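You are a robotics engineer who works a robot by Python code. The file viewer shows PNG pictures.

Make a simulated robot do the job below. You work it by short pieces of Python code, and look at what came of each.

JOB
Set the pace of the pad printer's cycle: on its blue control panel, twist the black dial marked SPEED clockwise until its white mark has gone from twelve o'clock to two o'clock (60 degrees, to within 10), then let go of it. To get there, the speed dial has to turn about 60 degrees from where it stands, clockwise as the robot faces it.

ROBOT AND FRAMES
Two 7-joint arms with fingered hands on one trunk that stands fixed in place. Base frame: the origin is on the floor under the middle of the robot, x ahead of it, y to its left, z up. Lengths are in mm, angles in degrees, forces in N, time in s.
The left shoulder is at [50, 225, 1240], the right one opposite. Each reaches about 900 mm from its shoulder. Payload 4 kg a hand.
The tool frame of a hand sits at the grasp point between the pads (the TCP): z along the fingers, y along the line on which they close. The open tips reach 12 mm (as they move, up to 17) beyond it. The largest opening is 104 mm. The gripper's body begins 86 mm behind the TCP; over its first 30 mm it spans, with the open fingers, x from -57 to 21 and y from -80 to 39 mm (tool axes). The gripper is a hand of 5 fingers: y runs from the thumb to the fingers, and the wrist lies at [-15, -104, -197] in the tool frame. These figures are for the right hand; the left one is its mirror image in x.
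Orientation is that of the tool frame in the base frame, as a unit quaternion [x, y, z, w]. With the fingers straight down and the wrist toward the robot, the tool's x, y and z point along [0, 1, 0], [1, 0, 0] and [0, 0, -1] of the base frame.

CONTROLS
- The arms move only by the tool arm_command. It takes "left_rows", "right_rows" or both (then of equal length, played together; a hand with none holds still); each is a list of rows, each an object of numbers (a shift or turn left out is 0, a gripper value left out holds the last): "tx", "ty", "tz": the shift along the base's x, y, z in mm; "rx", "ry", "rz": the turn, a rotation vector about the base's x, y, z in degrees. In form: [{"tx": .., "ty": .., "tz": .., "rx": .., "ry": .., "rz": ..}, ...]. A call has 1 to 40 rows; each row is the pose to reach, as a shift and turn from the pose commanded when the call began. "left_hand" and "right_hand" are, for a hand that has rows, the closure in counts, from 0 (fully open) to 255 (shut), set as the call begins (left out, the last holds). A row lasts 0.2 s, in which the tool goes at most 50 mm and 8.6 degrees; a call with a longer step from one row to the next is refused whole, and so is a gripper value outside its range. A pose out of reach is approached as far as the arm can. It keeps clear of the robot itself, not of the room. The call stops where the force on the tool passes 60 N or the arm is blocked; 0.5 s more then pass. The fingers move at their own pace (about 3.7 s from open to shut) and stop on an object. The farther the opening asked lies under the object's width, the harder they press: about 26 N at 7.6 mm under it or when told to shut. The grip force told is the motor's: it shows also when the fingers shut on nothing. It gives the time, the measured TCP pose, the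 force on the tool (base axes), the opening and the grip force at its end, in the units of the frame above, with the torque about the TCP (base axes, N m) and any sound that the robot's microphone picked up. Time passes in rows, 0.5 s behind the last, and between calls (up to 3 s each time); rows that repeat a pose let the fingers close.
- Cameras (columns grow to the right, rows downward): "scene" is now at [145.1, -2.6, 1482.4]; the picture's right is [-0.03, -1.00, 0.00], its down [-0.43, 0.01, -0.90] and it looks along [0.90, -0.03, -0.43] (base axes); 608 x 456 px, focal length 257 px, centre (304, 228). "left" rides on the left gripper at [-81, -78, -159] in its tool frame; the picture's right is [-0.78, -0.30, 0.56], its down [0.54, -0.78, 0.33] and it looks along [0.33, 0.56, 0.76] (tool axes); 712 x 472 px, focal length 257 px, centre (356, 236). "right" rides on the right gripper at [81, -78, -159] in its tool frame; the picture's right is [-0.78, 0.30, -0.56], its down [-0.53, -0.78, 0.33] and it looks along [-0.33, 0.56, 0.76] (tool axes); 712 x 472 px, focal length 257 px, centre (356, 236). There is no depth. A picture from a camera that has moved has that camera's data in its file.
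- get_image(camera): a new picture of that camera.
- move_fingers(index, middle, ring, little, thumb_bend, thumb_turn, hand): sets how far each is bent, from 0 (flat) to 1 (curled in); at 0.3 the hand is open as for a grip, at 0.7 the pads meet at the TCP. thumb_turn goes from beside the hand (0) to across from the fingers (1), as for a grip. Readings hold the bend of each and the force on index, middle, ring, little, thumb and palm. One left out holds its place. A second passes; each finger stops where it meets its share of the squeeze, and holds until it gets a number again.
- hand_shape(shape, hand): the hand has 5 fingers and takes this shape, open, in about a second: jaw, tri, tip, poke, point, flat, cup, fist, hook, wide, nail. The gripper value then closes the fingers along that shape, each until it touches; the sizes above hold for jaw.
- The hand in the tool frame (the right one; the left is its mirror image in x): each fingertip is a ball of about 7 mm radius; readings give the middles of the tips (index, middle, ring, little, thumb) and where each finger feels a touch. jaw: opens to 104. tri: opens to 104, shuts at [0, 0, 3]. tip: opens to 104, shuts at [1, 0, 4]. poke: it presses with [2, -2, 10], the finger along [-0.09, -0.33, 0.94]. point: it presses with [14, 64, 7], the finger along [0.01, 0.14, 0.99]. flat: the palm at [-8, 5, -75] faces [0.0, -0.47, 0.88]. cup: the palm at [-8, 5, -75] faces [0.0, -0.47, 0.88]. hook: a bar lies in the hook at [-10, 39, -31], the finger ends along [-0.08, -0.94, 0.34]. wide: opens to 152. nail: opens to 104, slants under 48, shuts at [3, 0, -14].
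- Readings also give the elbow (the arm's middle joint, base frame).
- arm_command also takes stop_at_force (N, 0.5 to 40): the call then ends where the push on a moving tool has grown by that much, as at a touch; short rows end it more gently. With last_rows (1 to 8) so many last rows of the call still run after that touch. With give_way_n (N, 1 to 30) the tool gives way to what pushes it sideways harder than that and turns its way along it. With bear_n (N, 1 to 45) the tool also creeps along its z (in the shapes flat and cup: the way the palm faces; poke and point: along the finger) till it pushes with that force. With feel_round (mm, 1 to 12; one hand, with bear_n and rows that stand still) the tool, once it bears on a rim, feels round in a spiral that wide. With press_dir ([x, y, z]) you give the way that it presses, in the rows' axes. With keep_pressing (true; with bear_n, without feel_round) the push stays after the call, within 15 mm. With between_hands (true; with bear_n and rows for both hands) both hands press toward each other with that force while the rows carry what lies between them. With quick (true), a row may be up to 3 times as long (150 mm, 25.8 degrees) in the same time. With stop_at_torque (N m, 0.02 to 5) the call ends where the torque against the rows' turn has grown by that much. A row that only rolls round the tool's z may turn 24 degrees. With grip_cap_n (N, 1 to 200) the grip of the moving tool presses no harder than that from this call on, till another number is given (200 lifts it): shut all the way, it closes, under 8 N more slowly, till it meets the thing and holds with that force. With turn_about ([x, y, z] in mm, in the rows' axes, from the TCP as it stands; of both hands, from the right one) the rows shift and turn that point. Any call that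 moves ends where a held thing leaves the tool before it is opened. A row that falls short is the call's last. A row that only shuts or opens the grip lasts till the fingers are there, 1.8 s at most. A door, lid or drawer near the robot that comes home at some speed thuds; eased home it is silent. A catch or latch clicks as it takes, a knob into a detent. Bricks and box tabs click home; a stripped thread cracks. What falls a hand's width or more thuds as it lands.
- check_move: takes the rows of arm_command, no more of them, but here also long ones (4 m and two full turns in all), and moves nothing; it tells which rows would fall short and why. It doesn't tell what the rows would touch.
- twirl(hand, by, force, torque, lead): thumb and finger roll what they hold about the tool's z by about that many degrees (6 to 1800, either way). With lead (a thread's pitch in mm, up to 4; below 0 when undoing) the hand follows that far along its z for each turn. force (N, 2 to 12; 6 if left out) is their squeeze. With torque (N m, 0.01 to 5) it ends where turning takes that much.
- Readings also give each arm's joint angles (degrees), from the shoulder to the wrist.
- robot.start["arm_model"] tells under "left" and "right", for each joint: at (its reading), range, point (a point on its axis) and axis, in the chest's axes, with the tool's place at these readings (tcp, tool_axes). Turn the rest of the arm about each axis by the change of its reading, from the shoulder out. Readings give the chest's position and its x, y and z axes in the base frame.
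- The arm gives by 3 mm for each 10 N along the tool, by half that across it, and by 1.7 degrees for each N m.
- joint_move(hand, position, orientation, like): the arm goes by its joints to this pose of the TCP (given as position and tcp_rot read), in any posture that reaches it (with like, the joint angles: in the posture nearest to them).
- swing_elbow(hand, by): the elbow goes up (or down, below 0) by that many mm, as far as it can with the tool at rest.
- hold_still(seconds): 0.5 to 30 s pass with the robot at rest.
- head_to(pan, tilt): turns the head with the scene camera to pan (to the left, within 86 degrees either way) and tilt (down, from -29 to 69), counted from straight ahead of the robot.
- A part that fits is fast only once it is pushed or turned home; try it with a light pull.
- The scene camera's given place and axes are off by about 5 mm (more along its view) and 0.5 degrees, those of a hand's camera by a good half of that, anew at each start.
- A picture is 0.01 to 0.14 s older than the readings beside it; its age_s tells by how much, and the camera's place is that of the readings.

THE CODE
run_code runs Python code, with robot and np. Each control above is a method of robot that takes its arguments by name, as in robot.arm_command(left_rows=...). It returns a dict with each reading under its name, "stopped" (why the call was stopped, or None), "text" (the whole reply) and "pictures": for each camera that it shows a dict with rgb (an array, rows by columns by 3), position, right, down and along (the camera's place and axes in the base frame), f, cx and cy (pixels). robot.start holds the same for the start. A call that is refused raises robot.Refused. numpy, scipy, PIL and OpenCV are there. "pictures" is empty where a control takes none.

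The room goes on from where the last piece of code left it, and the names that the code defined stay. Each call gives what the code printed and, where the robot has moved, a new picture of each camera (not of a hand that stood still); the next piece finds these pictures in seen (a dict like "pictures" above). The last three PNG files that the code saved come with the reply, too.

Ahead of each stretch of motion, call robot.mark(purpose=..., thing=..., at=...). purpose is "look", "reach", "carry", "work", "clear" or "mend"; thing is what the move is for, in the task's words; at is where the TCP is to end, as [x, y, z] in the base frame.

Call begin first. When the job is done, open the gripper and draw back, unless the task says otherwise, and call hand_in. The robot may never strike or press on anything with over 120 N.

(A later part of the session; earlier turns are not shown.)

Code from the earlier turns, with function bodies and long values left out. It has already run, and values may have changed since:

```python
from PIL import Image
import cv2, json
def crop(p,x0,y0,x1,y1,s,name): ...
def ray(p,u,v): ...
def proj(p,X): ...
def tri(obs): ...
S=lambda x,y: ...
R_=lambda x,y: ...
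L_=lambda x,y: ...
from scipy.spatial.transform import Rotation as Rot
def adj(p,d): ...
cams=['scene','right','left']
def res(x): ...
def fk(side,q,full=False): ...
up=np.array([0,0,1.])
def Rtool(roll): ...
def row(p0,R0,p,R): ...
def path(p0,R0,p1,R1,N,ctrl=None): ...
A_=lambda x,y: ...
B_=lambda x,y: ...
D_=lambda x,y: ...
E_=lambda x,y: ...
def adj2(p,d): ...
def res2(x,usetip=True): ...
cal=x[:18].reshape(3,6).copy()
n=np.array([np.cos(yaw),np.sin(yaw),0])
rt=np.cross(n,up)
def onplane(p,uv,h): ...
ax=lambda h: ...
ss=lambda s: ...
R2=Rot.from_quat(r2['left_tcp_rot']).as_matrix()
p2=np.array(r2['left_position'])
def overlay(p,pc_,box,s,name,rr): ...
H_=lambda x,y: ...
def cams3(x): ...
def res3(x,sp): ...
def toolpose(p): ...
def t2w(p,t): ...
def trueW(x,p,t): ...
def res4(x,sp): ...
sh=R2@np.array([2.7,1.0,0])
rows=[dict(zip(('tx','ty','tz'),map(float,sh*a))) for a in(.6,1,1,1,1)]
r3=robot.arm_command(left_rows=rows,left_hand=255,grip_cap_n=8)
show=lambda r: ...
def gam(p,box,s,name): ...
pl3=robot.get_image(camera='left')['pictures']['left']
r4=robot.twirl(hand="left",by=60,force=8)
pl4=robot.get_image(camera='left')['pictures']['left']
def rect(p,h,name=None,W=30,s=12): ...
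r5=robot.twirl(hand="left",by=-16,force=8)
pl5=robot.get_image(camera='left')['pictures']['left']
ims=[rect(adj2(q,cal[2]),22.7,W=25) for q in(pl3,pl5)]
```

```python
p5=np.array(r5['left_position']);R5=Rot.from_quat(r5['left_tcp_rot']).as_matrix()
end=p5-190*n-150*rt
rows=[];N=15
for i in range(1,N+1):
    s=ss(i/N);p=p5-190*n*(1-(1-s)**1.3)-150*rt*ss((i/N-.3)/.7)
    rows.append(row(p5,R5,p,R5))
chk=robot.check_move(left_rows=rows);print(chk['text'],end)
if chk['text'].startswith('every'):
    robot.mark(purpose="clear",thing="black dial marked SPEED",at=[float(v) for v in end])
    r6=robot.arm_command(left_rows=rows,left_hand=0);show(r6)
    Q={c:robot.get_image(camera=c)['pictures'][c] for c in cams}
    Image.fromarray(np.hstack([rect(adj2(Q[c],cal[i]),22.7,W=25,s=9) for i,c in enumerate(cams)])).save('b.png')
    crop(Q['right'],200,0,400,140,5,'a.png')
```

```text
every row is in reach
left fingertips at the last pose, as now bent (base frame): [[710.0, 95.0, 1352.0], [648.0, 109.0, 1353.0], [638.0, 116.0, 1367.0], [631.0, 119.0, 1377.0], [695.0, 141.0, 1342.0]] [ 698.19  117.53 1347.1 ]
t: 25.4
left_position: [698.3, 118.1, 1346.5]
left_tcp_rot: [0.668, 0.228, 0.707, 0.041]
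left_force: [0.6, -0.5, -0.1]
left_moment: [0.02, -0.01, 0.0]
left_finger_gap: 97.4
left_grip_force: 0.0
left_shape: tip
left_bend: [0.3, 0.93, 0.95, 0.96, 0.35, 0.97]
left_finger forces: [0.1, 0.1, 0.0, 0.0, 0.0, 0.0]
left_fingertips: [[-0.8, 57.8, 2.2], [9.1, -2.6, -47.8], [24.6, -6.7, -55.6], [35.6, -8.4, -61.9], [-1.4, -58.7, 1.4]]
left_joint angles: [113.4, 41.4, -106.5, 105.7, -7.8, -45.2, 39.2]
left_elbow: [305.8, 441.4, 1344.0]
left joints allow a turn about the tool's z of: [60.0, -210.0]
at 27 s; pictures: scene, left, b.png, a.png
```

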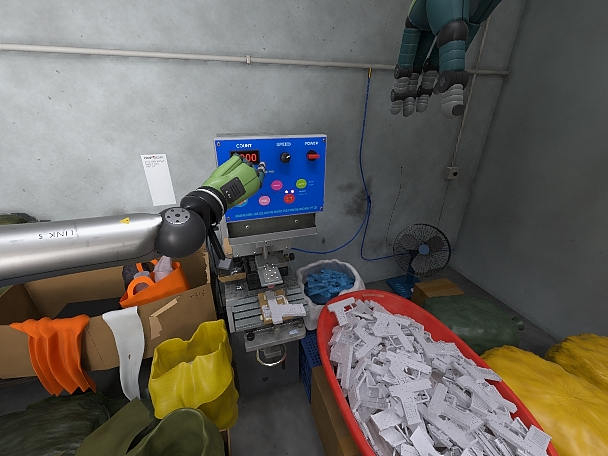

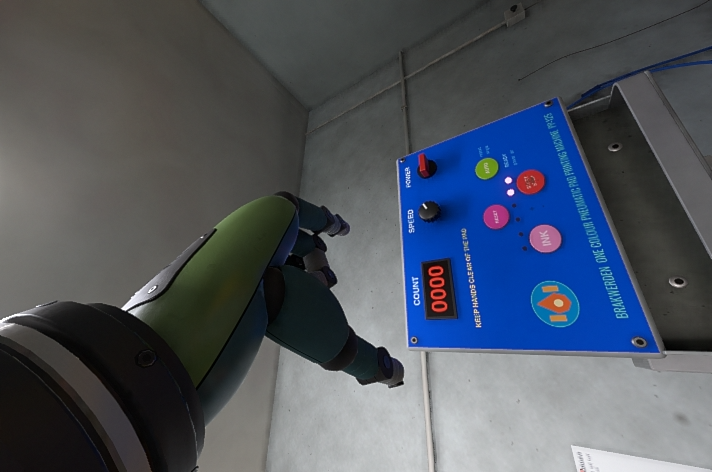

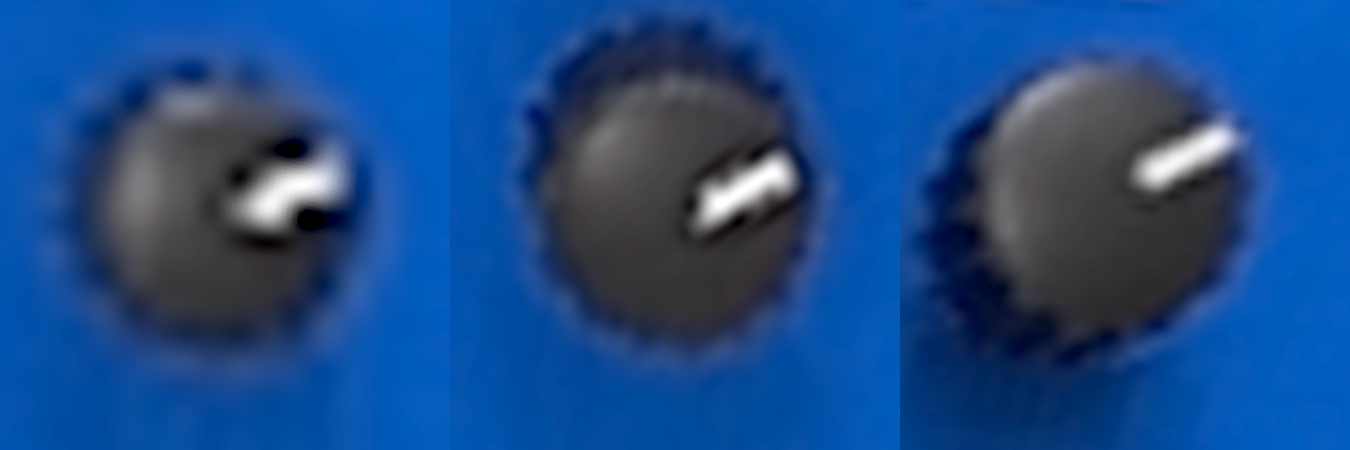

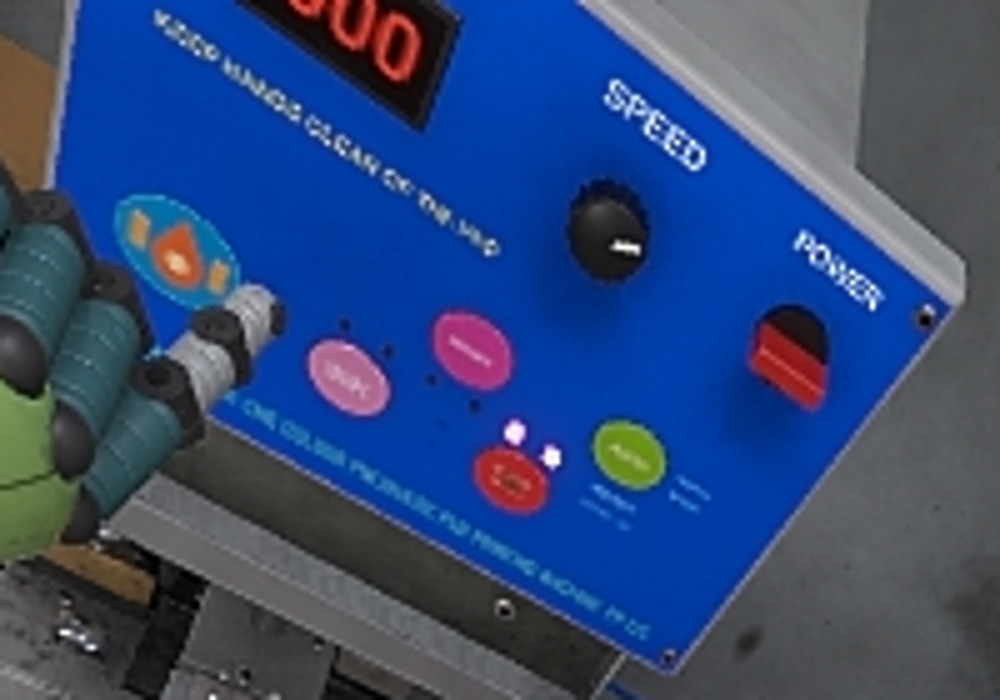

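Request:
hand_in()

```text
Handed in.
```

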